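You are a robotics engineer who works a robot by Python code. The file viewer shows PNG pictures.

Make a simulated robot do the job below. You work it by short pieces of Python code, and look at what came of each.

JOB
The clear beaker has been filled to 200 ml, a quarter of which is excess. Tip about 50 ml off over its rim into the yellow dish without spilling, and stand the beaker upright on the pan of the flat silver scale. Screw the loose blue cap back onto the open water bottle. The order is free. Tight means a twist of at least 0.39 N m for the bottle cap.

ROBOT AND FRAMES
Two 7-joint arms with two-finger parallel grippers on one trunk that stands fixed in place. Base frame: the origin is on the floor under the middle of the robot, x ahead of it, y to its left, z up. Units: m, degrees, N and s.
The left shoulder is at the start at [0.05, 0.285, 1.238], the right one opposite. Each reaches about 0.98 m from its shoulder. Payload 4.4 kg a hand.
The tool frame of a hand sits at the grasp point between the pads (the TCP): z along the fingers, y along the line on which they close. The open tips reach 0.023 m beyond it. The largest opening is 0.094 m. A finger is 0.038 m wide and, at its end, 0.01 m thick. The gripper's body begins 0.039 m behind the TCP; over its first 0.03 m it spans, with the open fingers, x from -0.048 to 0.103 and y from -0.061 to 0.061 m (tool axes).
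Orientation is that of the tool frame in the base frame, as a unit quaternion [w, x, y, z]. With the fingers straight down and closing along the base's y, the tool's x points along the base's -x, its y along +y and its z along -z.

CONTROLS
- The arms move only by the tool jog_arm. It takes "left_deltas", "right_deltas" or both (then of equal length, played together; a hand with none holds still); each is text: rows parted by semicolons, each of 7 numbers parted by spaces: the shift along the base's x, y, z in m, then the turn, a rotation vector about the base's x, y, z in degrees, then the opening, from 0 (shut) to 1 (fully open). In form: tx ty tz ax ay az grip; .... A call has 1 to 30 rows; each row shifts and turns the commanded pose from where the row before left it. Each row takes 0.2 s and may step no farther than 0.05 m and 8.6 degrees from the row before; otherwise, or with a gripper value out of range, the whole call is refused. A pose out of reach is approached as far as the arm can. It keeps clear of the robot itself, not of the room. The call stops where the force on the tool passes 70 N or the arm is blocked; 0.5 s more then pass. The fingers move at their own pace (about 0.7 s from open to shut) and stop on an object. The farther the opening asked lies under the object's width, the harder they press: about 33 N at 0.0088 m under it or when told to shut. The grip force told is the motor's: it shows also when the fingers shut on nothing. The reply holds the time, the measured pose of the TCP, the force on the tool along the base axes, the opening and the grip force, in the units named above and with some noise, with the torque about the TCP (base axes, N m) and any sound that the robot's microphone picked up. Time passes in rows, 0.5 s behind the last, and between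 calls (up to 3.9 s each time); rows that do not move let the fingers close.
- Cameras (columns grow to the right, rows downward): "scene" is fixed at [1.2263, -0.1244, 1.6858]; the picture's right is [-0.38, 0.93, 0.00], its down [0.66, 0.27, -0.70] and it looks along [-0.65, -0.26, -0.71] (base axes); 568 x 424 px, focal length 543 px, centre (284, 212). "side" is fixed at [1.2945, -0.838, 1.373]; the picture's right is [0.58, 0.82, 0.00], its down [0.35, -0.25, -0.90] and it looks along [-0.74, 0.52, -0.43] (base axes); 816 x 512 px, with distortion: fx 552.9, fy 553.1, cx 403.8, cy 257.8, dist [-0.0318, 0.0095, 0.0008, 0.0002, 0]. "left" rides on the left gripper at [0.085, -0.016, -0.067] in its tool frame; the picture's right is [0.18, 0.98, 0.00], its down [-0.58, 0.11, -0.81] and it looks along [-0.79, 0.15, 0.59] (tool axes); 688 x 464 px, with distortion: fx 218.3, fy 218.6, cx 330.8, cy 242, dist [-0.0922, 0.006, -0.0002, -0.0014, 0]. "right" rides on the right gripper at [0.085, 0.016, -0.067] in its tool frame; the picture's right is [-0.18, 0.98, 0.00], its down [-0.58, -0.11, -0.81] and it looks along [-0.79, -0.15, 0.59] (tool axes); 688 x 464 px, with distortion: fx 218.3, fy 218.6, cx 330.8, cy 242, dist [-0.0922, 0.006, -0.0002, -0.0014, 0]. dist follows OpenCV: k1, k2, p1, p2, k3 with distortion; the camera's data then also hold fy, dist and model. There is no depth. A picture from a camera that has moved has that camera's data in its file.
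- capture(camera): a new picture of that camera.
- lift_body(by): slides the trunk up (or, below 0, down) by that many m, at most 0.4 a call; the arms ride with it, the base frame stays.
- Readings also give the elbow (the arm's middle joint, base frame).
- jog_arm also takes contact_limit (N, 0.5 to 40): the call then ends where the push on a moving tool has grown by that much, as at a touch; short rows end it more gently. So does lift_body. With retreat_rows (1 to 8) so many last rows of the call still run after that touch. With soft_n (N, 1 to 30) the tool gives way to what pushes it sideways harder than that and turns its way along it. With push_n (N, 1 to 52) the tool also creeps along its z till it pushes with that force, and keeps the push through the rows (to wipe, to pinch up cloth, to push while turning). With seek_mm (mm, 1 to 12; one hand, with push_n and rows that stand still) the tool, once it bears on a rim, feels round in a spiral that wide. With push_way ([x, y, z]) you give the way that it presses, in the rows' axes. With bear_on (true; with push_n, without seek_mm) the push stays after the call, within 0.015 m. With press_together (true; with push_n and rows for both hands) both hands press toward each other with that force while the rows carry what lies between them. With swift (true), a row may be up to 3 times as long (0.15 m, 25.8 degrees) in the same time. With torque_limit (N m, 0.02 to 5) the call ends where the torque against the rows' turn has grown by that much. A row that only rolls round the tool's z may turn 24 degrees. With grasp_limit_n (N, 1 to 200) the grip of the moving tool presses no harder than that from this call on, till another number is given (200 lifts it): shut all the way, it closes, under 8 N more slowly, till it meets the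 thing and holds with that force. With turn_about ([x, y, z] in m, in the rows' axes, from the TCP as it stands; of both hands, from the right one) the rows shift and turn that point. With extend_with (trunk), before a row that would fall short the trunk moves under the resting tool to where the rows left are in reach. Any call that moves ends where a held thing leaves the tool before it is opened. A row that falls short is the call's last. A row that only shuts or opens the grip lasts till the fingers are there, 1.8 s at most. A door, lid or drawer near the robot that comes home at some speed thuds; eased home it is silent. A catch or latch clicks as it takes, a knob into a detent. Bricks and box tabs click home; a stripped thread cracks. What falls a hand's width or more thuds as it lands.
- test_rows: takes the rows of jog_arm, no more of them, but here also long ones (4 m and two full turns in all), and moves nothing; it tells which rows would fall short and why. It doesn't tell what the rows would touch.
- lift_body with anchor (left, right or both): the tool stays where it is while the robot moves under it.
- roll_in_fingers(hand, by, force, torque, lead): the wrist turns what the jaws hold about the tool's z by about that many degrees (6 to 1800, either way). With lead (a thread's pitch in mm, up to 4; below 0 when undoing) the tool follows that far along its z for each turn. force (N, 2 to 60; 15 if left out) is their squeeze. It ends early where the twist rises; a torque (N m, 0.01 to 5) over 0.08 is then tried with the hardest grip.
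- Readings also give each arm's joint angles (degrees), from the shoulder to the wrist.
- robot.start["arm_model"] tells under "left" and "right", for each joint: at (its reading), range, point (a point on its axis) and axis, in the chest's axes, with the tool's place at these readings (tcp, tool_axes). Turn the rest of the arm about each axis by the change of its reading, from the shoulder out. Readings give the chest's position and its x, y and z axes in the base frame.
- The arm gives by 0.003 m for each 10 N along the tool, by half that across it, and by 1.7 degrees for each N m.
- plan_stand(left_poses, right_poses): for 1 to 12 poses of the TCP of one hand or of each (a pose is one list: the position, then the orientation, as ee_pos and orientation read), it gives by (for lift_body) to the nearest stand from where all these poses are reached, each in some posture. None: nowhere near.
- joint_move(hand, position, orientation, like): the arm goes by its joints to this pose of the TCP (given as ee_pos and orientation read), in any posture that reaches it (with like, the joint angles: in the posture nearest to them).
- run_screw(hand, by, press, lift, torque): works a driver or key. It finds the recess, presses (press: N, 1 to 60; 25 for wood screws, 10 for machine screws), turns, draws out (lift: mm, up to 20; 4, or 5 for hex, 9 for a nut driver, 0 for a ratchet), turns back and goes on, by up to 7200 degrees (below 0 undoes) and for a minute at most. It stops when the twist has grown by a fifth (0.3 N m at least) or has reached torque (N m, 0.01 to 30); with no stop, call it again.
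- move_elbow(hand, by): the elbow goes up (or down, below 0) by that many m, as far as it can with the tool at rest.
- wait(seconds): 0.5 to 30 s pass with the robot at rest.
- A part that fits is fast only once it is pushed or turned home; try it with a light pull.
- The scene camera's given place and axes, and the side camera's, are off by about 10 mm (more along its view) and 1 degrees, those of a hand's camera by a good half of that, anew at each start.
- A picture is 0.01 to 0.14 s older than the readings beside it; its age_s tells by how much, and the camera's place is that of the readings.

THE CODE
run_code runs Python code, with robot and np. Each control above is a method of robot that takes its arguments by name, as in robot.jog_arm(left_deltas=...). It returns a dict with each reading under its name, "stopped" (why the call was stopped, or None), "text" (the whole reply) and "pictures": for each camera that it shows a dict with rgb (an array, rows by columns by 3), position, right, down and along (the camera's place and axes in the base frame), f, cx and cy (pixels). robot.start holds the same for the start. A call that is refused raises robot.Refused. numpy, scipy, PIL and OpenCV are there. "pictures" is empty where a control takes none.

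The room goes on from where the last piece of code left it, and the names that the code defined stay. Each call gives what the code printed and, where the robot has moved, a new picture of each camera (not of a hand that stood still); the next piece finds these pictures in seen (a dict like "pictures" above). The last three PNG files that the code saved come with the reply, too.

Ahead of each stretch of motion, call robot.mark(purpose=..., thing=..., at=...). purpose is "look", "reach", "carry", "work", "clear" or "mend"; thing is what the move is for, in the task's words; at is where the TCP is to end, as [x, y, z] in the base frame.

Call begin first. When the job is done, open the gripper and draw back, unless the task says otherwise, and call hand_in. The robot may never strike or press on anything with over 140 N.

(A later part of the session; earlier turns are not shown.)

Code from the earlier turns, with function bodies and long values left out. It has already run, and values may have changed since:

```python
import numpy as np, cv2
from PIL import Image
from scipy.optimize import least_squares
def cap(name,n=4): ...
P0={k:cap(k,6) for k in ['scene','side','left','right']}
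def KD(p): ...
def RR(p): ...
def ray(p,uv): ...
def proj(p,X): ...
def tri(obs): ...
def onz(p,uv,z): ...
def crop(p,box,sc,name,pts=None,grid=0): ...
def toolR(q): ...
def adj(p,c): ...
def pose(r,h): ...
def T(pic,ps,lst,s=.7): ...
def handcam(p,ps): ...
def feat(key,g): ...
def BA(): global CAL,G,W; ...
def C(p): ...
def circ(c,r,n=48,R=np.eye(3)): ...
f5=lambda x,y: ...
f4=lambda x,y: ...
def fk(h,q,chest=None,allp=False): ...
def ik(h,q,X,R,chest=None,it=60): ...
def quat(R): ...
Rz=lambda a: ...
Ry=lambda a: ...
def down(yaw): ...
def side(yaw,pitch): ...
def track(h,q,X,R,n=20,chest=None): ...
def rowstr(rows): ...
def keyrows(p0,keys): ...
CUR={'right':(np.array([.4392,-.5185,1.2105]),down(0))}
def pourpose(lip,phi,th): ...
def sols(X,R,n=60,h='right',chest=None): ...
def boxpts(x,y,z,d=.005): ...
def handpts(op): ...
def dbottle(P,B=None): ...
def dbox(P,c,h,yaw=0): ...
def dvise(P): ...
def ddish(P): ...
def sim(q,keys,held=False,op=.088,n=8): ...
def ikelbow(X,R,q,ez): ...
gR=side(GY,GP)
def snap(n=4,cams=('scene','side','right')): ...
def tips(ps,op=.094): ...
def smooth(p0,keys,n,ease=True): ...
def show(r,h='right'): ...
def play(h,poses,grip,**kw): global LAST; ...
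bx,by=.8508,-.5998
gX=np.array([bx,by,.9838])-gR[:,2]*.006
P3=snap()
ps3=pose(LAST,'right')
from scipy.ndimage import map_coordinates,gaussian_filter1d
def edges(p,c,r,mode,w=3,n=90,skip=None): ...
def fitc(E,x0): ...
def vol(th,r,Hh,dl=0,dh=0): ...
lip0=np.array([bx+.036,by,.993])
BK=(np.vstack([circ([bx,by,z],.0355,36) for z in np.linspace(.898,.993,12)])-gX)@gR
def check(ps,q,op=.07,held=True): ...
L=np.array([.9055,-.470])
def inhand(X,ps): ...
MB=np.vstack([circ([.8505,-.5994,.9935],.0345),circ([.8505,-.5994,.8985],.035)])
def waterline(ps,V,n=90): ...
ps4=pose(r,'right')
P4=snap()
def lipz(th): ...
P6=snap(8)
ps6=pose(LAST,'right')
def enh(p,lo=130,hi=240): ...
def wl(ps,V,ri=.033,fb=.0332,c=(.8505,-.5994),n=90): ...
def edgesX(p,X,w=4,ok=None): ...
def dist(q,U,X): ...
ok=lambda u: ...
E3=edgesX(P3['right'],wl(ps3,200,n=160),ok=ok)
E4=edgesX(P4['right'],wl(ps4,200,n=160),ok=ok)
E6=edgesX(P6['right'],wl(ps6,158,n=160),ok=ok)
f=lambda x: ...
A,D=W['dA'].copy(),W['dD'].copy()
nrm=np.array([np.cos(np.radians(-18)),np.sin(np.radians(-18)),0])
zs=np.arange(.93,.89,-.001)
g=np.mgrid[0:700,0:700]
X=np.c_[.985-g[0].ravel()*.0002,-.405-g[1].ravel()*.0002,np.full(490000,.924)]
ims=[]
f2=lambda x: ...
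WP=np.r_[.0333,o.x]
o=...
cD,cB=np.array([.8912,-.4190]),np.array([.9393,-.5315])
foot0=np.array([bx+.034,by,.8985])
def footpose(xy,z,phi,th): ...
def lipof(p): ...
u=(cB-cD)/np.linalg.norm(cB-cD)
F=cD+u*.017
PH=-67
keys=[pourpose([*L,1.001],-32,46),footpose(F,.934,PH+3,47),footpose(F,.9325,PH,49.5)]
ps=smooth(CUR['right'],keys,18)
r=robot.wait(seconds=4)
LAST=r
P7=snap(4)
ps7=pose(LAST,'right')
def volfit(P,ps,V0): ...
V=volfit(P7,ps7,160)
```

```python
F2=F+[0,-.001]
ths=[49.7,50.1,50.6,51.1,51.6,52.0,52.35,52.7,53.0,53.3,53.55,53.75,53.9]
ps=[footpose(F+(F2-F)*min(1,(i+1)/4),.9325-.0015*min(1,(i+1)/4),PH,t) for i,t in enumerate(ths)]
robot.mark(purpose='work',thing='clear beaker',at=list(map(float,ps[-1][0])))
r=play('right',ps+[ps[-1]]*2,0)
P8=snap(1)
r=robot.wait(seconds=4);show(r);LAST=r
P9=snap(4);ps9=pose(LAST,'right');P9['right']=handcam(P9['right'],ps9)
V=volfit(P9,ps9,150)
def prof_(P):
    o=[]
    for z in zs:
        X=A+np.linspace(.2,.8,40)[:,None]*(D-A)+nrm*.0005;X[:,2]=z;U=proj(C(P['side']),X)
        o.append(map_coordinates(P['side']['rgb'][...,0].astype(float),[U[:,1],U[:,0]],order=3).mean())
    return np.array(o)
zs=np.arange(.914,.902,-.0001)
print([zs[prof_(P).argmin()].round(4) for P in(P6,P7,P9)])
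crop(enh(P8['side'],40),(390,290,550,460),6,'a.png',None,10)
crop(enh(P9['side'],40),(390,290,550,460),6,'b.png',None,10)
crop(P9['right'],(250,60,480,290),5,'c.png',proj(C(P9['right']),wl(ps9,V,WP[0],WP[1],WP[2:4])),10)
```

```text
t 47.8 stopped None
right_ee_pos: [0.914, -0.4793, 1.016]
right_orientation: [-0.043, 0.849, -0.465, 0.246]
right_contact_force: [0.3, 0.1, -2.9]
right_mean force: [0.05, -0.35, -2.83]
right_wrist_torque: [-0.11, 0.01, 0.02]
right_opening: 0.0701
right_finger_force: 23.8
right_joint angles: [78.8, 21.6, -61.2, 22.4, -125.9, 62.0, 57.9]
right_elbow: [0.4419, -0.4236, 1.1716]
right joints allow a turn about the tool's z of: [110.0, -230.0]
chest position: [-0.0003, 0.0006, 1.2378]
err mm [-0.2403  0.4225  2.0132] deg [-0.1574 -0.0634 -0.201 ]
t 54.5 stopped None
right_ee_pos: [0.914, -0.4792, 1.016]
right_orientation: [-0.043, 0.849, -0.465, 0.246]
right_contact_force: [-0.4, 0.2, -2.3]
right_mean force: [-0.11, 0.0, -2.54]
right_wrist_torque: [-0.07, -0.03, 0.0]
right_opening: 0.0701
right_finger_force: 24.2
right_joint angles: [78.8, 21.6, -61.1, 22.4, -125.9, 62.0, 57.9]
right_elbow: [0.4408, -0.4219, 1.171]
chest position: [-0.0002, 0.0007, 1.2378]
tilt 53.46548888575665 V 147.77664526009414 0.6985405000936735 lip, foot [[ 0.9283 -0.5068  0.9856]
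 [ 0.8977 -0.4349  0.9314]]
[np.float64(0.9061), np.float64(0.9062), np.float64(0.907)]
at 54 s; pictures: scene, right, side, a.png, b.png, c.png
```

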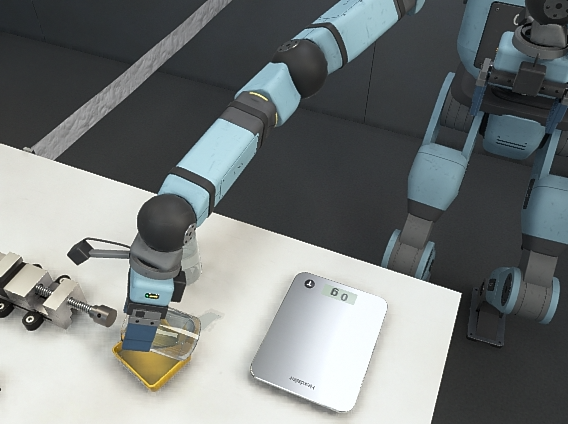

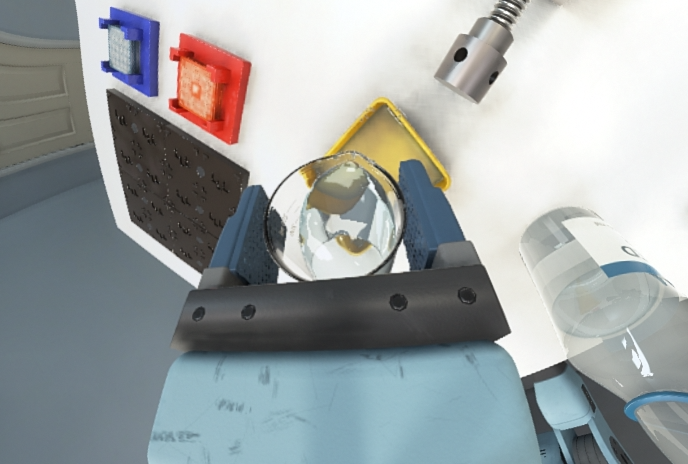

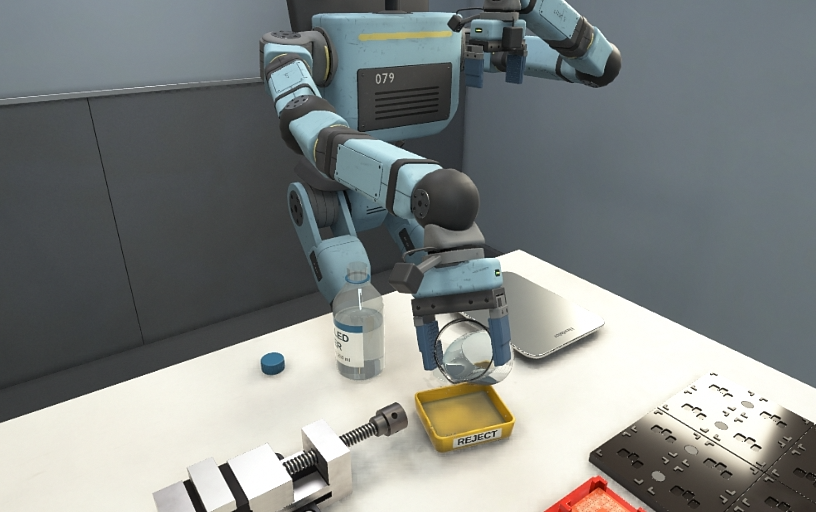

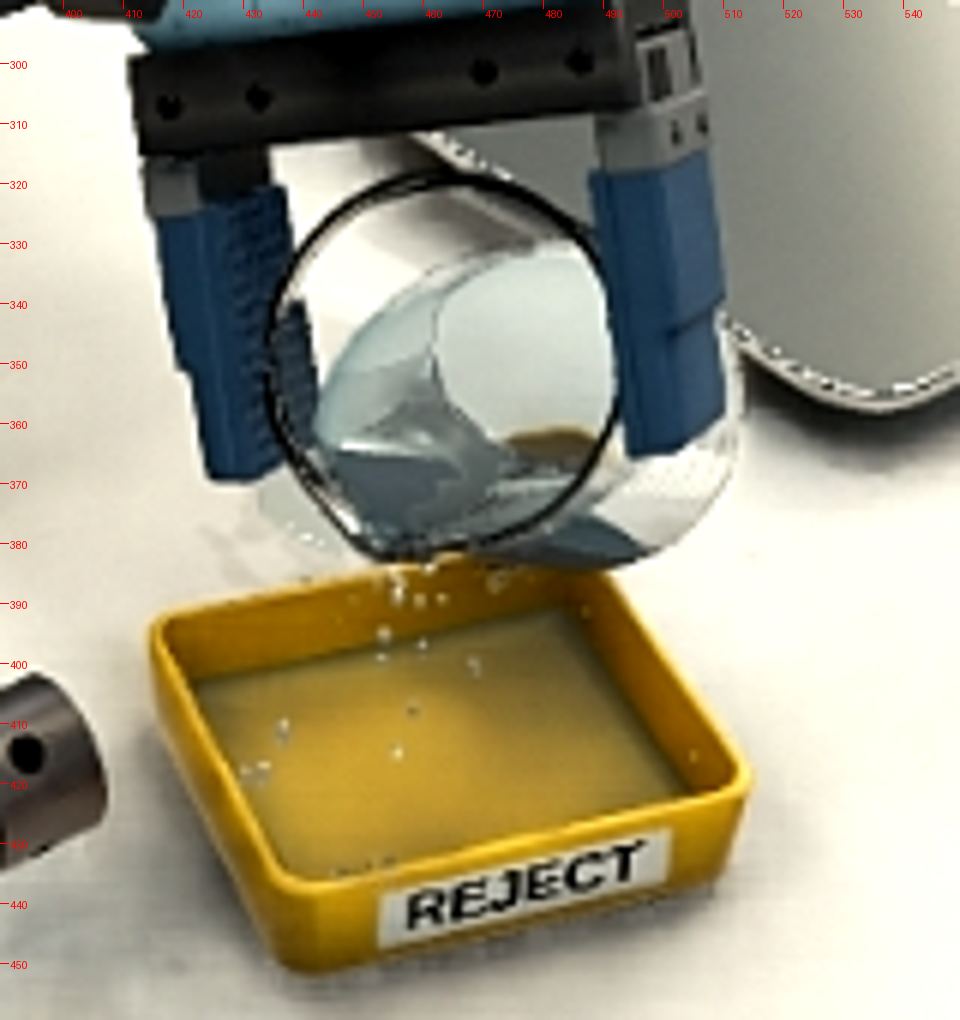

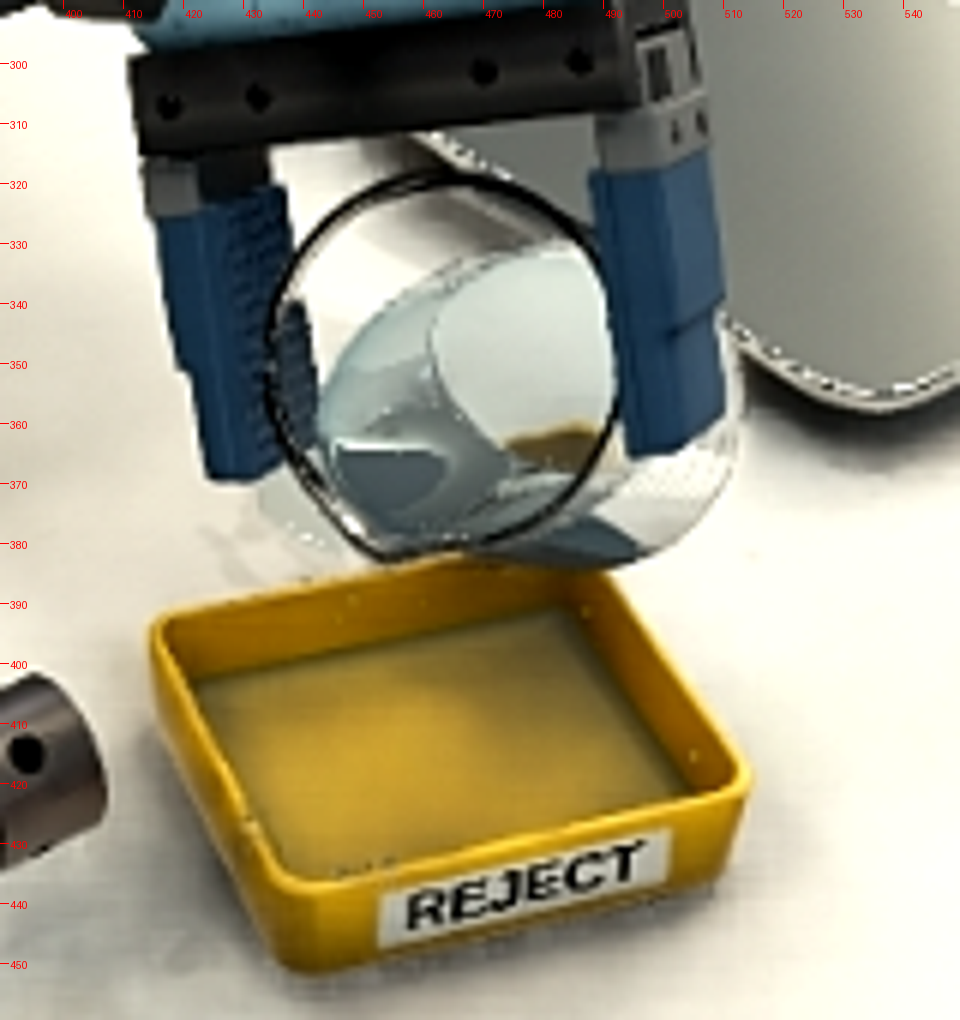

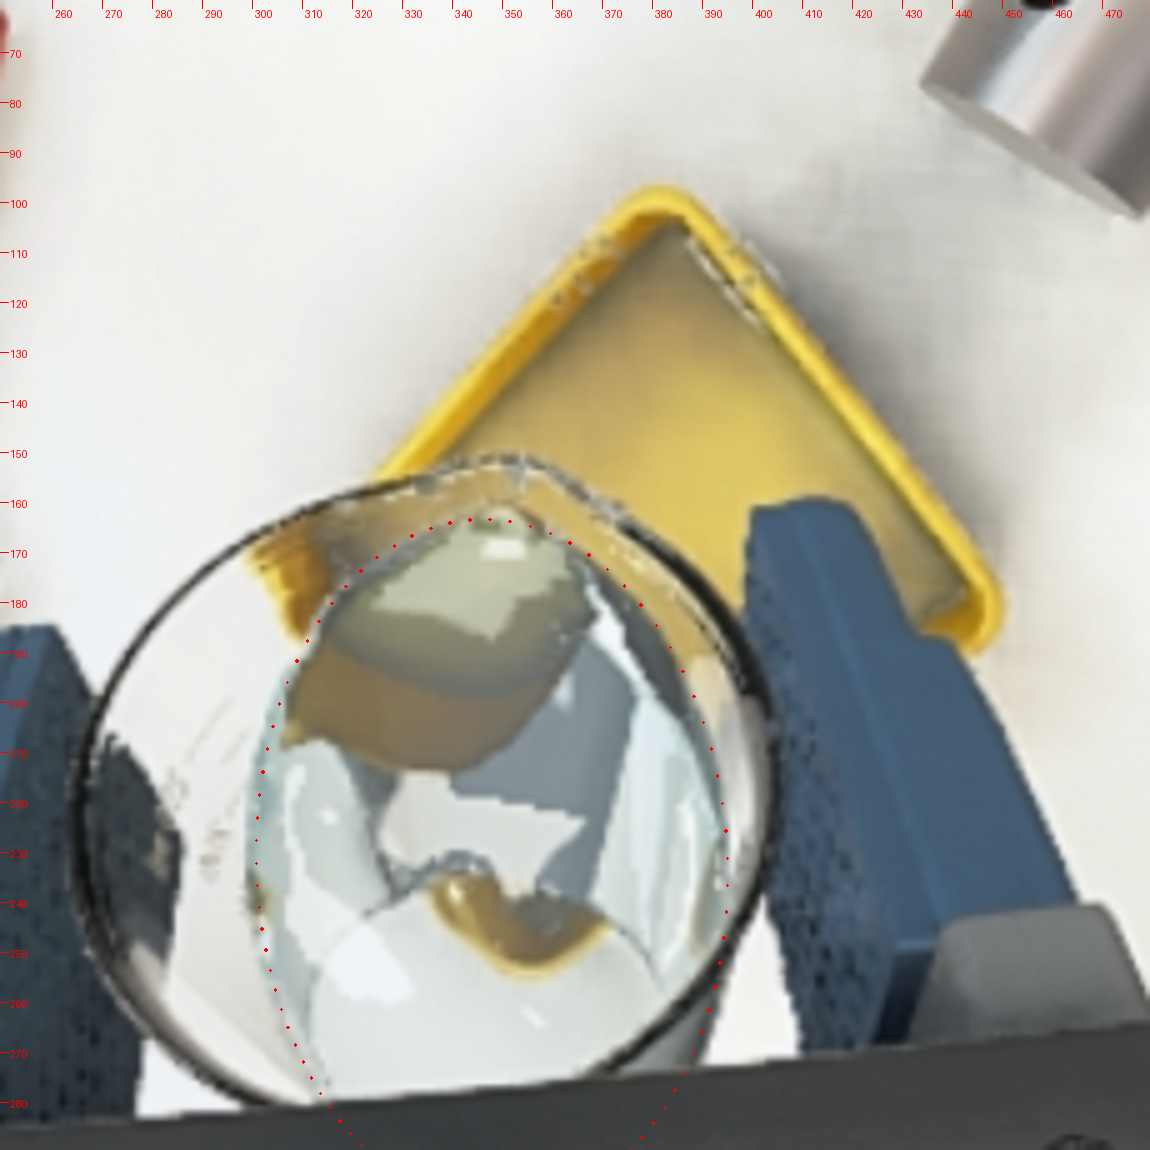

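```python
print([onz(C(P0['scene']),uv,.9185) for uv in[(297,268),(392,299),(348,416),(245,373)]])
def standpose(xy,z,phi):
    Rb=Rz(phi);return np.array([*xy,z])+Rb@(gX-[bx,by,.898]),Rb@gR
SC=np.array([.792,-.2405]);PS=5
keys=[footpose([.899,-.437],.934,-64,42),footpose([.903,-.445],.942,-50,14),standpose([.865,-.385],.953,-32),standpose([.80,-.255],.945,PS-3),standpose(SC,.925,PS)]
ps=smooth(CUR['right'],keys,30);check(ps,LAST['right_joint angles'])
print(robot.test_rows(right_deltas=rowstr(keyrows(CUR['right'],[(x,R,0) for x,R in ps])))['text'])
```

```text
[array([ 0.671 , -0.3266,  0.9185]), array([ 0.6687, -0.1524,  0.9185]), array([ 0.8926, -0.1581,  0.9185]), array([ 0.8905, -0.3244,  0.9185])]
[ 0.914 -0.479  1.014] step 1 0.4 tilt 54 [  79.   22.  -61.   22. -126.   62.   58.] [ 70.  62.  40. 100.  52.   3.  32.]
[ 0.914 -0.478  1.016] step 2 1.2 tilt 52 [  78.   22.  -62.   24. -127.   62.   59.] [ 70.  63.  42. 101.  54.   3.  32.]
[ 0.913 -0.475  1.018] step 3 1.9 tilt 50 [  78.   23.  -63.   27. -128.   62.   61.] [ 71.  64.  45. 101.  57.   3.  32.]
[ 0.912 -0.472  1.02 ] step 4 2.6 tilt 48 [  77.   25.  -64.   31. -130.   62.   63.] [ 72.  66.  50. 101.  61.   4.  33.]
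[ 0.911 -0.468  1.023] step 5 3.2 tilt 45 [  77.   26.  -65.   35. -133.   61.   65.] [ 72.  68.  55. 101.  66.   5.  34.]
[ 0.909 -0.463  1.025] step 5 3.7 tilt 41 [  76.   27.  -67.   39. -136.   61.   67.] [ 73.  70.  61. 101.  71.   6.  35.]
[ 0.907 -0.459  1.027] step 5 4.4 tilt 37 [  76.   29.  -69.   43. -139.   60.   69.] [ 72.  72.  67. 101.  77.   6.  35.]
[ 0.905 -0.454  1.029] step 6 5.1 tilt 32 [  75.   30.  -71.   47. -143.   59.   71.] [ 71.  74.  72. 100.  81.   7.  36.]
[ 0.902 -0.45   1.031] step 6 5.7 tilt 27 [  75.   31.  -73.   51. -148.   58.   73.] [70. 76. 76. 99. 85.  8. 37.]
[ 0.898 -0.445  1.033] step 6 5.9 tilt 22 [  74.   33.  -74.   54. -153.   56.   75.] [68. 77. 80. 98. 88. 10. 39.]
[ 0.894 -0.439  1.035] step 7 5.7 tilt 17 [  74.   35.  -76.   58. -158.   55.   77.] [66. 78. 84. 96. 91. 12. 41.]
[ 0.889 -0.431  1.036] step 9 5.3 tilt 13 [  73.   36.  -77.   61. -162.   52.   78.] [64. 80. 90. 97. 96. 15. 44.]
[ 0.883 -0.421  1.038] step 12 5.6 tilt 9 [  76.   38.  -85.   65. -164.   49.   84.] [ 64.  84.  99.  98. 103.  18.  47.]
[ 0.875 -0.41   1.039] step 14 5.9 tilt 5 [  89.   38. -110.   69. -164.   44.  100.] [ 64.  90. 110. 100. 112.  21.  50.]
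[ 0.867 -0.397  1.04 ] step 15 5.6 tilt 2 [ 105.   30. -143.   72. -164.   40.  129.] [ 67.  98. 122. 103. 123.  24.  53.]
[ 0.859 -0.383  1.04 ] step 16 4.8 tilt 0 [ 107.   28. -147.   75. -164.   39.  136.] [ 71. 107. 135. 108. 136.  26.  55.]
[ 0.851 -0.369  1.04 ] step 16 4.5 tilt 1 [ 107.   29. -147.   77. -164.   39.  138.] [ 77. 112. 150. 114. 150.  31.  54.]
[ 0.843 -0.353  1.04 ] step 17 4.5 tilt 1 [ 103.   35. -136.   80. -164.   38.  129.] [ 84. 118. 166. 123. 167.  43.  54.]
[ 0.835 -0.338  1.04 ] step 18 4.5 tilt 1 [  75.   45.  -88.   81. -164.   33.   87.] [ 93. 121. 183. 133. 184.  58.  53.]
[ 0.827 -0.322  1.039] step 18 4.3 tilt 1 [  46.   34.  -39.   82. -164.   33.   35.] [102. 123. 199. 145. 202.  75.  53.]
[ 0.82  -0.307  1.038] step 17 4.0 tilt 1 [  46.   35.  -41.   83. -161.   32.   33.] [111. 128. 216. 156. 219.  91.  52.]
[ 0.813 -0.293  1.037] step 15 3.6 tilt 1 [  47.   36.  -44.   84. -156.   30.   31.] [119. 133. 231. 168. 235. 106.  51.]
[ 0.807 -0.281  1.036] step 14 3.1 tilt 0 [  48.   37.  -46.   85. -153.   28.   29.] [127. 137. 241. 178. 249. 120.  50.]
[ 0.801 -0.27   1.034] step 12 2.6 tilt 0 [  49.   38.  -48.   86. -150.   27.   27.] [134. 141. 250. 187. 261. 132.  49.]
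[ 0.797 -0.262  1.033] step 10 2.0 tilt 0 [  49.   38.  -50.   86. -147.   26.   26.] [140. 144. 258. 195. 271. 142.  48.]
[ 0.793 -0.255  1.031] step 8 1.6 tilt 0 [  50.   39.  -51.   87. -146.   25.   25.] [145. 147. 264. 201. 279. 149.  46.]
[ 0.791 -0.25   1.024] step 9 1.1 tilt 0 [  50.   39.  -52.   86. -145.   24.   24.] [148. 147. 267. 206. 284. 155.  39.]
[ 0.788 -0.246  1.018] step 8 0.7 tilt 0 [  49.   39.  -52.   86. -144.   23.   24.] [151. 148. 270. 209. 288. 158.  32.]
[ 0.787 -0.244  1.014] step 5 0.4 tilt 0 [  49.   39.  -53.   86. -144.   23.   23.] [152. 148. 271. 211. 291. 161.  28.]
[ 0.787 -0.243  1.012] step 2 0.2 tilt 0 [  49.   39.  -53.   86. -144.   22.   23.] [153. 148. 272. 212. 292. 162.  27.]
right hand would fall short: row 15, 16, 17, 18, 19, 20, 21, 22, 23, 24, 26, 27, 28 (row 15: joint 3, 5 at its end (1 is at the shoulder); short by 0.003 m and 2.0 degrees; another posture of the arm reaches the last pose; with extend_with the robot looks for a place from which the rows are in reach)
at 54 s; pictures: scene, side
```

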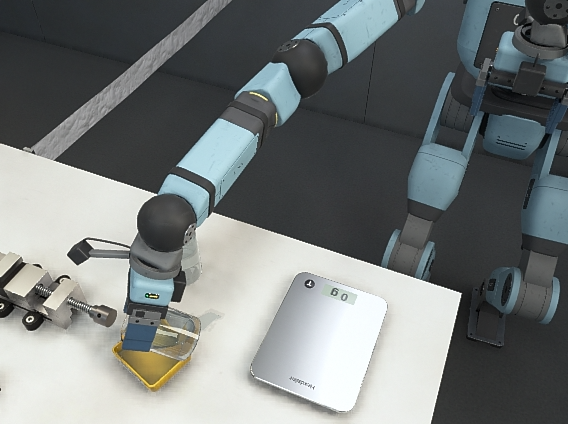

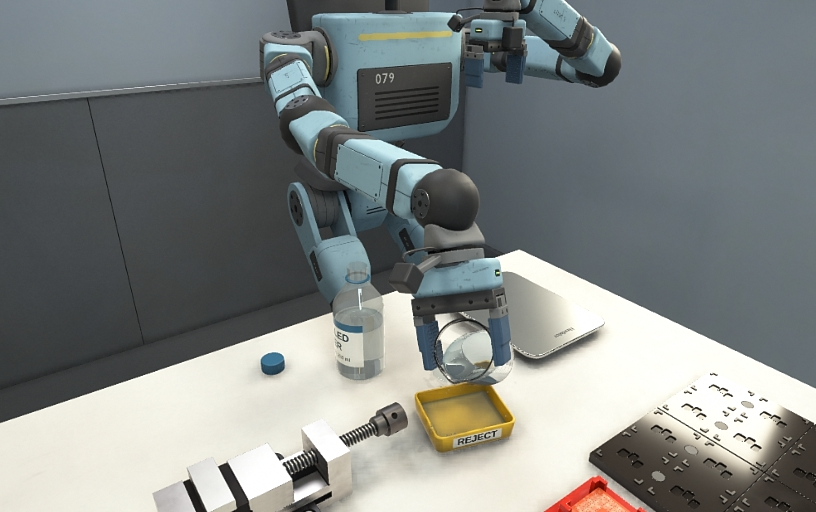

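```python
PS=20
keys=[footpose([.899,-.437],.934,-62,44),footpose([.897,-.432],.948,-32,25),footpose([.878,-.37],.968,-9,10),standpose([.803,-.26],.948,PS-4),standpose(SC,.925,PS)]
ps=smooth(CUR['right'],keys,30);check(ps,LAST['right_joint angles'])
print(robot.test_rows(right_deltas=rowstr(keyrows(CUR['right'],[(x,R,0) for x,R in ps])))['text'])
```

```text
[ 0.914 -0.479  1.014] step 1 0.4 tilt 53 [  79.   22.  -61.   22. -126.   62.   58.] [ 70.  62.  40. 100.  52.   3.  32.]
[ 0.914 -0.478  1.016] step 2 1.3 tilt 52 [  78.   22.  -62.   24. -127.   62.   58.] [ 70.  63.  42. 101.  53.   3.  32.]
[ 0.914 -0.475  1.017] step 3 2.1 tilt 50 [  78.   23.  -63.   27. -128.   61.   60.] [ 71.  64.  45. 101.  57.   3.  32.]
[ 0.913 -0.472  1.02 ] step 4 2.7 tilt 48 [  77.   24.  -64.   30. -130.   61.   61.] [ 71.  65.  49. 101.  61.   4.  33.]
[ 0.913 -0.468  1.023] step 5 3.2 tilt 45 [  77.   26.  -65.   34. -132.   61.   62.] [ 72.  67.  55. 102.  66.   5.  34.]
[ 0.912 -0.464  1.025] step 5 3.5 tilt 43 [  76.   27.  -66.   38. -133.   60.   62.] [ 72.  67.  60. 102.  71.   6.  35.]
[ 0.91  -0.46   1.028] step 5 4.2 tilt 40 [  76.   29.  -66.   41. -134.   58.   61.] [ 70.  67.  65. 101.  76.   8.  37.]
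[ 0.909 -0.456  1.031] step 5 5.0 tilt 37 [  75.   30.  -67.   45. -135.   56.   59.] [67. 66. 70. 99. 81. 10. 39.]
[ 0.906 -0.452  1.034] step 6 5.7 tilt 34 [  74.   32.  -67.   48. -135.   54.   56.] [63. 64. 75. 96. 86. 12. 41.]
[ 0.904 -0.447  1.037] step 6 6.2 tilt 31 [  74.   34.  -68.   51. -135.   51.   52.] [58. 62. 79. 93. 90. 14. 43.]
[ 0.901 -0.442  1.04 ] step 7 6.3 tilt 28 [  73.   36.  -68.   54. -134.   47.   48.] [55. 60. 84. 91. 94. 17. 46.]
[ 0.897 -0.435  1.043] step 8 5.9 tilt 25 [  72.   37.  -68.   57. -133.   44.   44.] [53. 58. 91. 91. 99. 20. 49.]
[ 0.892 -0.426  1.047] step 11 5.6 tilt 22 [  72.   39.  -68.   60. -132.   41.   41.] [ 52.  58. 100.  91. 106.  24.  53.]
[ 0.884 -0.414  1.051] step 15 5.6 tilt 19 [  71.   40.  -68.   64. -132.   38.   39.] [ 52.  60. 113.  94. 116.  28.  57.]
[ 0.875 -0.401  1.055] step 17 5.4 tilt 16 [  70.   42.  -69.   67. -132.   34.   37.] [ 54.  63. 127.  97. 128.  34.  62.]
[ 0.865 -0.386  1.059] step 18 5.2 tilt 13 [  69.   43.  -69.   70. -132.   31.   34.] [ 59.  67. 143. 103. 142.  41.  66.]
[ 0.856 -0.372  1.06 ] step 17 4.9 tilt 10 [  69.   44.  -69.   73. -131.   28.   32.] [ 65.  71. 158. 110. 155.  49.  69.]
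[ 0.848 -0.357  1.06 ] step 17 4.6 tilt 9 [  68.   45.  -71.   75. -128.   24.   28.] [ 72.  75. 173. 119. 170.  58.  70.]
[ 0.839 -0.342  1.058] step 18 4.5 tilt 7 [  69.   46.  -72.   76. -125.   21.   24.] [ 81.  78. 184. 130. 186.  69.  69.]
[ 0.831 -0.326  1.056] step 18 4.2 tilt 5 [  69.   46.  -74.   78. -121.   17.   20.] [ 87.  83. 195. 142. 202.  82.  67.]
[ 0.823 -0.311  1.052] step 17 3.9 tilt 3 [  70.   46.  -77.   79. -116.   14.   15.] [ 93.  88. 207. 154. 218.  95.  65.]
[ 0.816 -0.297  1.048] step 16 3.4 tilt 2 [  72.   46.  -81.   79. -110.   10.   10.] [ 98.  93. 218. 166. 234. 108.  62.]
[ 0.809 -0.284  1.044] step 15 2.9 tilt 1 [  75.   46.  -87.   80. -101.    6.    3.] [103.  99. 227. 177. 248. 120.  58.]
[ 0.804 -0.273  1.04 ] step 13 2.4 tilt 0 [ 75.  46. -88.  80. -85.   5. -13.] [108. 104. 235. 186. 259. 131.  54.]
[ 0.799 -0.264  1.036] step 11 1.9 tilt 0 [ 71.  46. -82.  81. -80.   7. -23.] [111. 108. 241. 194. 269. 140.  50.]
[ 0.795 -0.257  1.03 ] step 10 1.5 tilt 0 [ 68.  45. -78.  81. -78.   9. -28.] [113. 109. 245. 200. 277. 148.  45.]
[ 0.792 -0.252  1.023] step 9 1.1 tilt 0 [ 65.  45. -75.  81. -76.  11. -32.] [112. 109. 247. 205. 284. 153.  38.]
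[ 0.79  -0.248  1.017] step 7 0.8 tilt 0 [ 64.  44. -74.  81. -74.  11. -35.] [112. 109. 249. 209. 288. 158.  32.]
[ 0.788 -0.245  1.014] step 5 0.5 tilt 0 [ 63.  44. -73.  81. -74.  12. -36.] [111. 109. 251. 211. 291. 161.  28.]
[ 0.788 -0.244  1.012] step 2 0.2 tilt 0 [ 62.  44. -72.  81. -73.  12. -37.] [111. 109. 251. 212. 292. 162.  27.]
every row is in reach
at 54 s; pictures: scene, side
```

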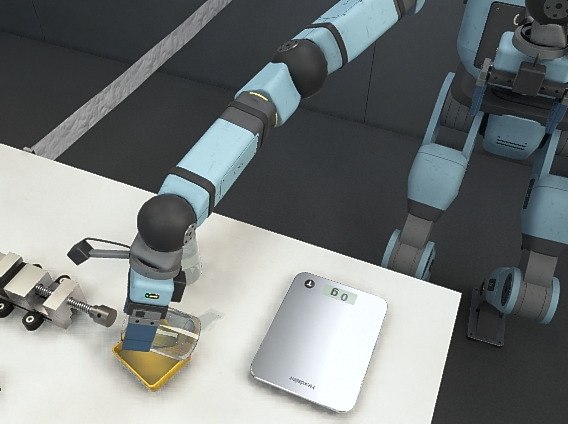

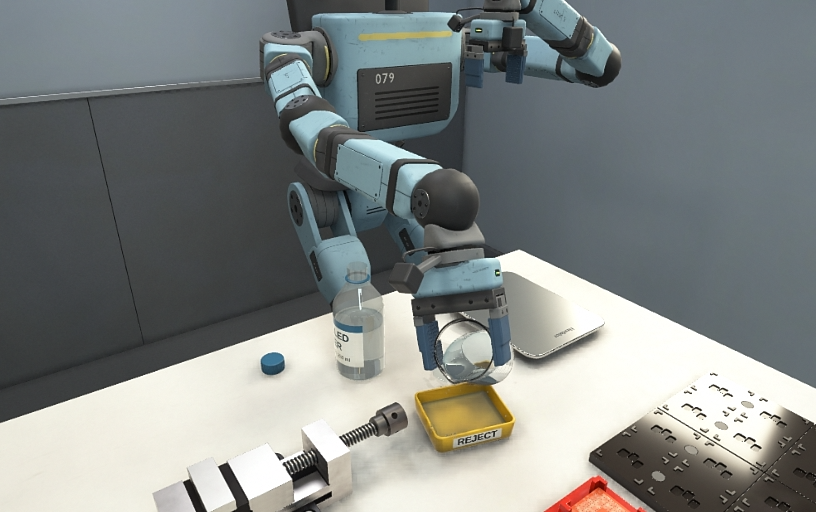

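```python
PS=30
keys=[footpose([.899,-.437],.934,-62,44),footpose([.897,-.432],.946,-33,27),footpose([.87,-.365],.955,-4,18),footpose([.83,-.245],.94,24,7),standpose(SC,.925,PS)]
ps=smooth(CUR['right'],keys,30);check(ps,LAST['right_joint angles'])
print(robot.test_rows(right_deltas=rowstr(keyrows(CUR['right'],[(x,R,0) for x,R in ps])))['text'])
```

```text
[ 0.914 -0.479  1.014] step 1 0.5 tilt 53 [  79.   22.  -61.   22. -126.   62.   58.] [ 70.  62.  40. 100.  52.   3.  32.]
[ 0.914 -0.478  1.016] step 2 1.3 tilt 52 [  78.   22.  -62.   24. -127.   62.   59.] [ 70.  63.  42. 101.  54.   3.  32.]
[ 0.914 -0.475  1.018] step 3 2.1 tilt 50 [  78.   23.  -63.   27. -128.   61.   60.] [ 71.  64.  45. 101.  57.   3.  32.]
[ 0.913 -0.472  1.02 ] step 4 2.8 tilt 48 [  77.   25.  -64.   31. -130.   61.   61.] [ 72.  65.  50. 101.  61.   4.  33.]
[ 0.912 -0.468  1.023] step 5 3.3 tilt 45 [  77.   26.  -65.   34. -132.   61.   62.] [ 72.  67.  55. 102.  66.   5.  34.]
[ 0.911 -0.464  1.026] step 5 3.6 tilt 42 [  76.   27.  -66.   38. -133.   60.   62.] [ 72.  67.  60. 102.  72.   7.  36.]
[ 0.91  -0.459  1.029] step 5 4.5 tilt 39 [  76.   29.  -67.   42. -134.   58.   61.] [ 70.  67.  66. 101.  77.   8.  37.]
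[ 0.909 -0.455  1.032] step 5 5.4 tilt 36 [  75.   31.  -67.   45. -135.   56.   59.] [67. 66. 71. 99. 82. 10. 39.]
[ 0.907 -0.451  1.035] step 6 6.1 tilt 33 [  74.   32.  -68.   49. -135.   53.   55.] [62. 64. 76. 96. 87. 12. 41.]
[ 0.904 -0.446  1.038] step 6 6.4 tilt 30 [  74.   34.  -68.   52. -134.   50.   51.] [58. 61. 80. 93. 91. 15. 44.]
[ 0.901 -0.44   1.04 ] step 7 6.3 tilt 28 [  73.   36.  -68.   54. -132.   47.   46.] [55. 59. 85. 91. 95. 17. 46.]
[ 0.897 -0.432  1.042] step 9 5.8 tilt 26 [  72.   37.  -68.   56. -129.   44.   40.] [ 54.  57.  93.  91. 102.  19.  48.]
[ 0.891 -0.421  1.045] step 12 5.8 tilt 24 [  72.   38.  -67.   59. -126.   41.   34.] [ 53.  56. 103.  92. 111.  21.  50.]
[ 0.884 -0.408  1.047] step 15 5.8 tilt 23 [  71.   40.  -67.   62. -122.   39.   29.] [ 54.  57. 116.  94. 122.  24.  52.]
[ 0.875 -0.394  1.048] step 17 5.7 tilt 21 [  70.   41.  -67.   64. -118.   37.   22.] [ 57.  59. 131.  98. 136.  29.  54.]
[ 0.866 -0.379  1.049] step 17 5.5 tilt 19 [  69.   42.  -67.   67. -114.   35.   16.] [ 61.  61. 146. 104. 149.  38.  55.]
[ 0.858 -0.364  1.05 ] step 17 5.2 tilt 18 [  69.   42.  -67.   69. -109.   33.   10.] [ 67.  63. 160. 111. 163.  49.  56.]
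[ 0.85  -0.348  1.049] step 18 4.9 tilt 16 [  68.   42.  -67.   70. -104.   32.    3.] [ 72.  66. 171. 121. 179.  61.  56.]
[ 0.842 -0.331  1.048] step 19 4.7 tilt 15 [  67.   42.  -66.   71. -100.   31.   -4.] [ 77.  71. 184. 134. 196.  75.  55.]
[ 0.835 -0.313  1.045] step 19 4.4 tilt 14 [ 66.  42. -65.  72. -95.  31. -10.] [ 82.  76. 197. 147. 214.  90.  53.]
[ 0.827 -0.297  1.042] step 18 4.1 tilt 12 [ 64.  42. -64.  73. -91.  31. -17.] [ 86.  81. 209. 160. 231. 105.  50.]
[ 0.82  -0.283  1.039] step 16 3.7 tilt 11 [ 63.  41. -62.  74. -87.  31. -22.] [ 89.  85. 219. 173. 246. 118.  48.]
[ 0.814 -0.271  1.036] step 14 3.3 tilt 10 [ 61.  40. -61.  74. -84.  31. -28.] [ 90.  89. 225. 183. 258. 130.  45.]
[ 0.808 -0.262  1.033] step 11 3.0 tilt 8 [ 60.  40. -59.  75. -81.  31. -33.] [ 89.  91. 230. 192. 268. 139.  43.]
[ 0.802 -0.256  1.029] step 9 2.7 tilt 6 [ 58.  40. -57.  75. -78.  31. -38.] [ 87.  92. 233. 198. 275. 146.  40.]
[ 0.798 -0.252  1.024] step 8 2.6 tilt 4 [ 56.  39. -55.  76. -76.  31. -44.] [ 85.  93. 235. 203. 281. 152.  36.]
[ 0.794 -0.249  1.019] step 7 2.3 tilt 3 [ 54.  38. -53.  76. -73.  32. -48.] [ 84.  89. 236. 207. 286. 156.  32.]
[ 0.791 -0.247  1.016] step 5 1.7 tilt 1 [ 52.  38. -51.  75. -71.  32. -52.] [ 82.  87. 237. 209. 289. 159.  29.]
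[ 0.789 -0.245  1.013] step 3 1.1 tilt 0 [ 52.  38. -50.  75. -70.  32. -54.] [ 80.  86. 237. 211. 291. 161.  28.]
[ 0.788 -0.245  1.012] step 1 0.4 tilt 0 [ 51.  37. -50.  75. -70.  32. -55.] [ 79.  85. 237. 212. 292. 162.  27.]
every row is in reach
at 54 s; pictures: scene, side
```

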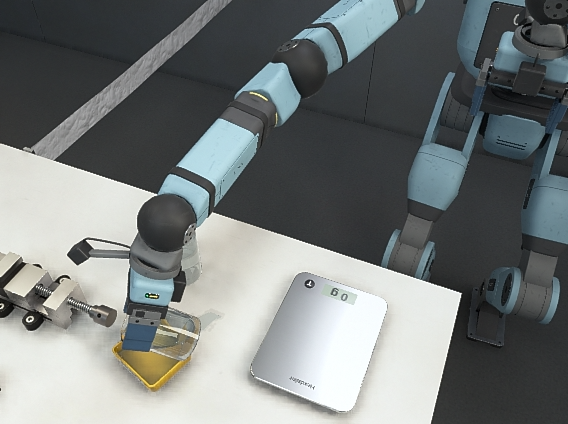

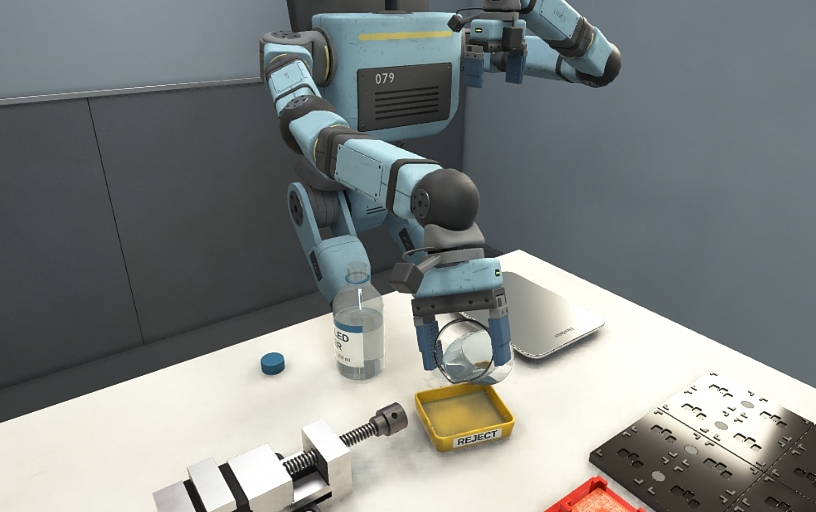

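```python
robot.mark(purpose='carry',thing='clear beaker',at=list(map(float,standpose(SC,.9185,PS)[0])))
r=play('right',ps,0)
P10=snap(4);ps10=pose(LAST,'right');P10['right']=handcam(P10['right'],ps10)
V=volfit(P10,ps10,150)
crop(enh(P10['side'],40),(390,240,620,460),5,'a.png',proj(C(P10['side']),inhand(MB,ps10)),10)
crop(enh(P10['scene'],100),(90,280,250,410),7,'b.png',None,10)
crop(P10['right'],(250,130,430,300),6,'c.png',proj(C(P10['right']),wl(ps10,V,WP[0],WP[1],WP[2:4])),10)
```

```text
t 60.7 stopped None
right_ee_pos: [0.7881, -0.2442, 1.0124]
right_orientation: [-0.266, 0.713, 0.349, 0.546]
right_contact_force: [0.0, 0.0, -2.1]
right_wrist_torque: [-0.02, 0.01, -0.02]
right_opening: 0.0701
right_finger_force: 24.0
right_joint angles: [51.6, 37.7, -50.5, 75.8, -70.0, 32.1, -54.6]
right_elbow: [0.3254, -0.5296, 1.0341]
right joints allow a turn about the tool's z of: [310.0, -120.0]
chest position: [0.0006, 0.0, 1.2372]
err mm [-0.3319  0.867   0.0471] deg [-0.1909  0.0186  0.083 ]
tilt 0.3584609266102719 V 156.8548602138095 0.2922513206076249 lip, foot [[ 0.824  -0.2206  1.0193]
 [ 0.8219 -0.2224  0.9243]]
at 61 s; pictures: scene, right, side, a.png, b.png, c.png
```

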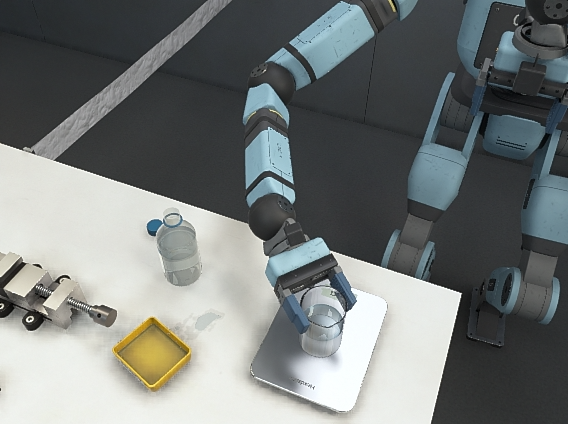

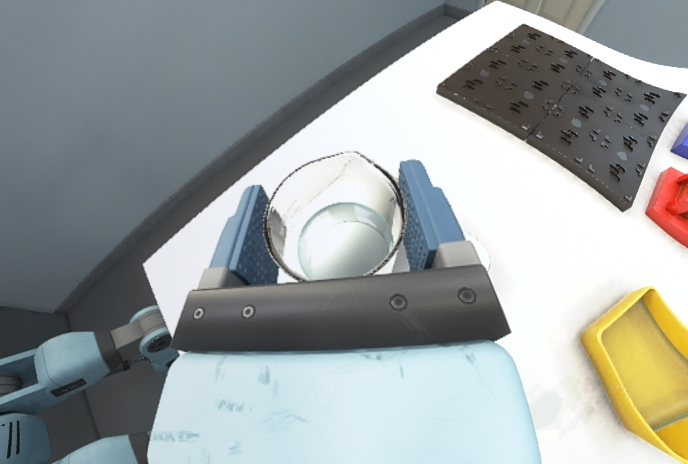

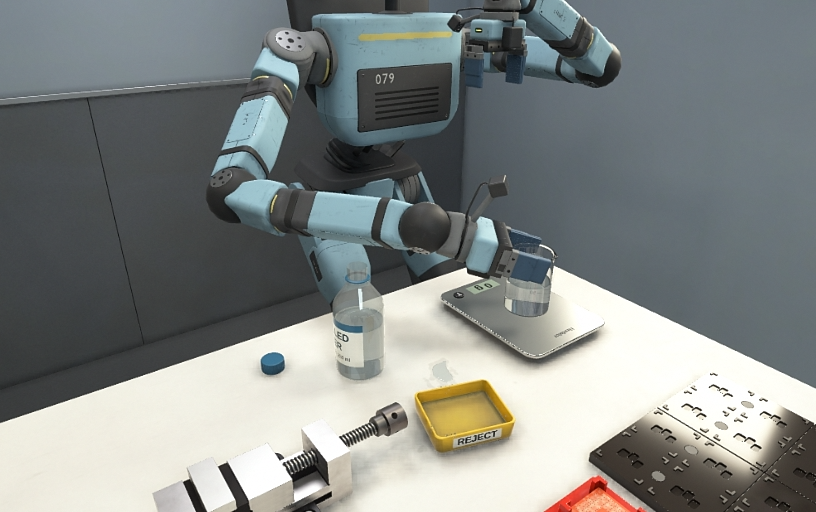

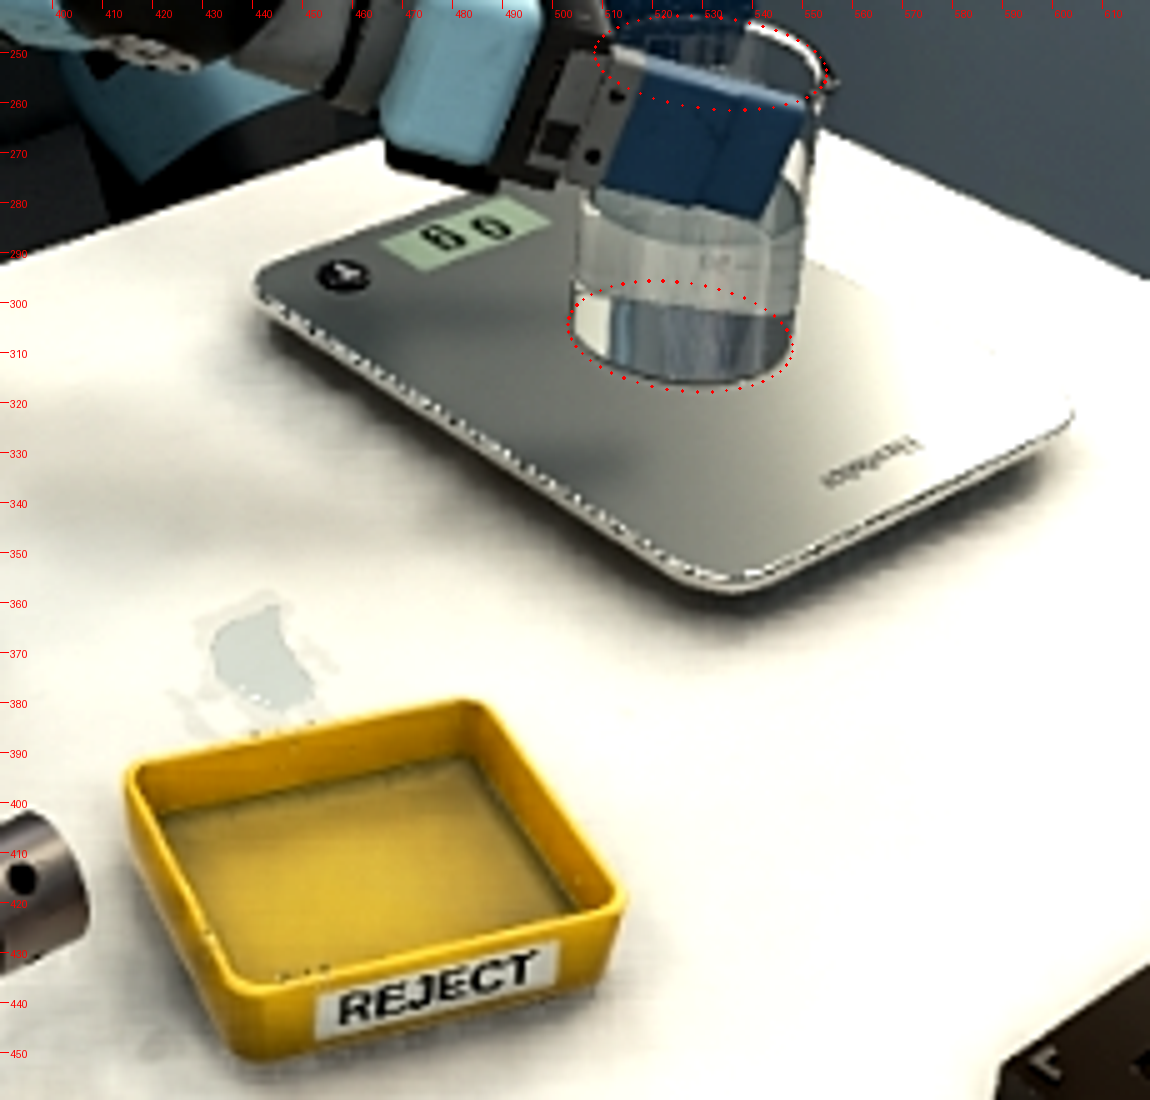

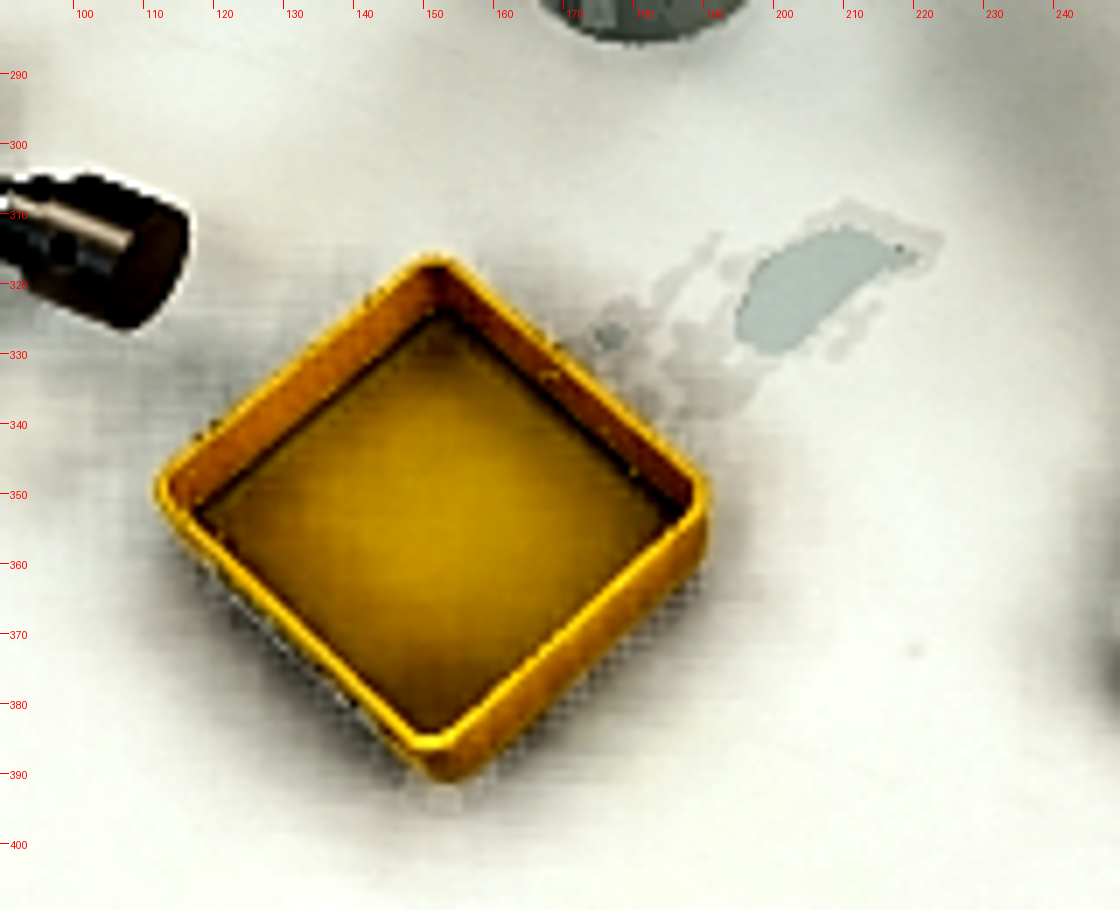

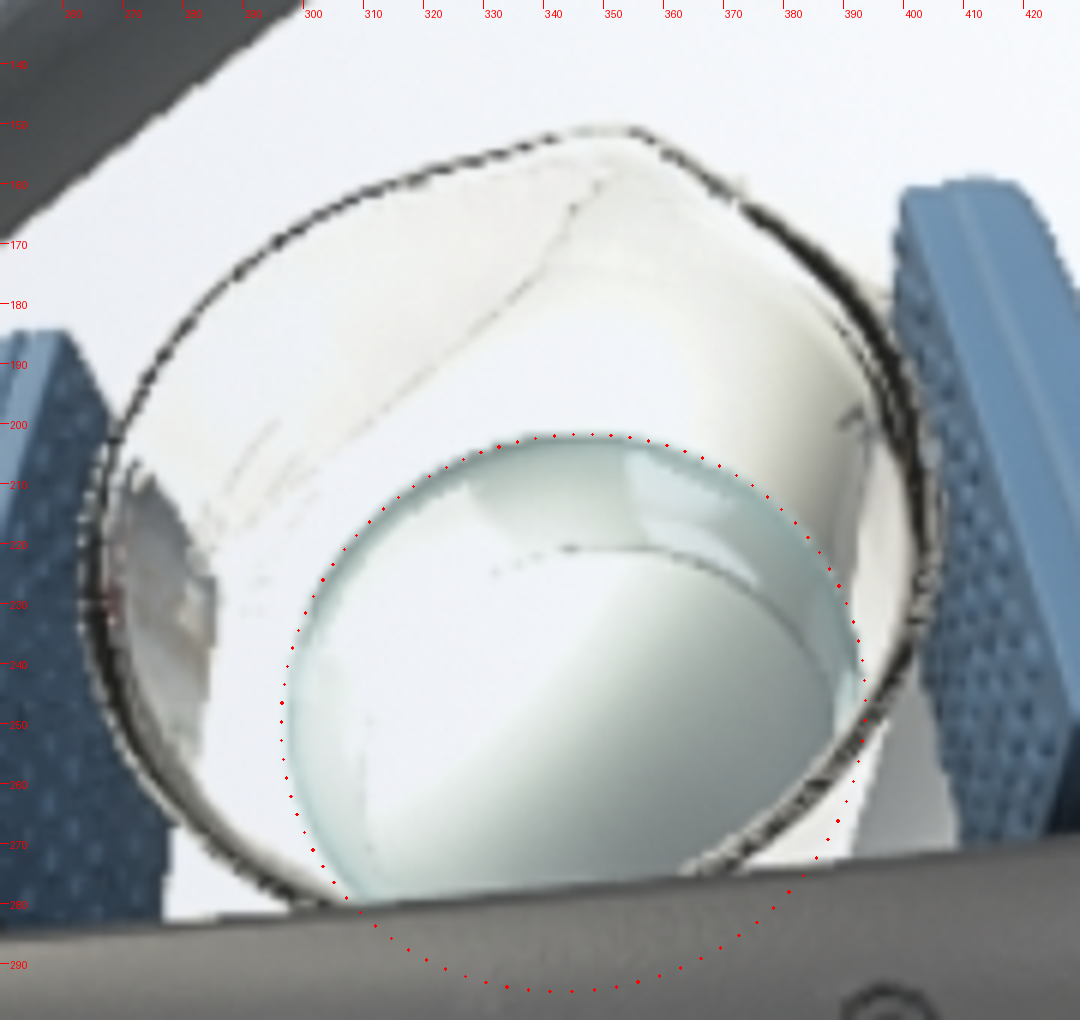

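```python
x,R=CUR['right']
ps=[(x-[0,0,d],R) for d in(.002,.0037,.005,.006,.007,.008,.009)]
r=play('right',ps,0,contact_limit=3)
```

```text
t 62.3 stopped None
right_ee_pos: [0.7885, -0.2443, 1.0066]
right_orientation: [-0.266, 0.714, 0.349, 0.546]
right_contact_force: [-0.6, 0.6, -0.7]
right_wrist_torque: [0.06, 0.0, -0.02]
right_opening: 0.0701
right_finger_force: 24.3
right_joint angles: [51.0, 37.2, -50.1, 75.1, -69.5, 32.2, -55.8]
right_elbow: [0.3271, -0.5266, 1.0289]
right joints allow a turn about the tool's z of: [320.0, -120.0]
chest position: [0.0003, 0.0, 1.2373]
err mm [0.0681 0.767  3.2471] deg [-0.2214  0.0813  0.0431]
at 62 s; pictures: scene, right, side
```

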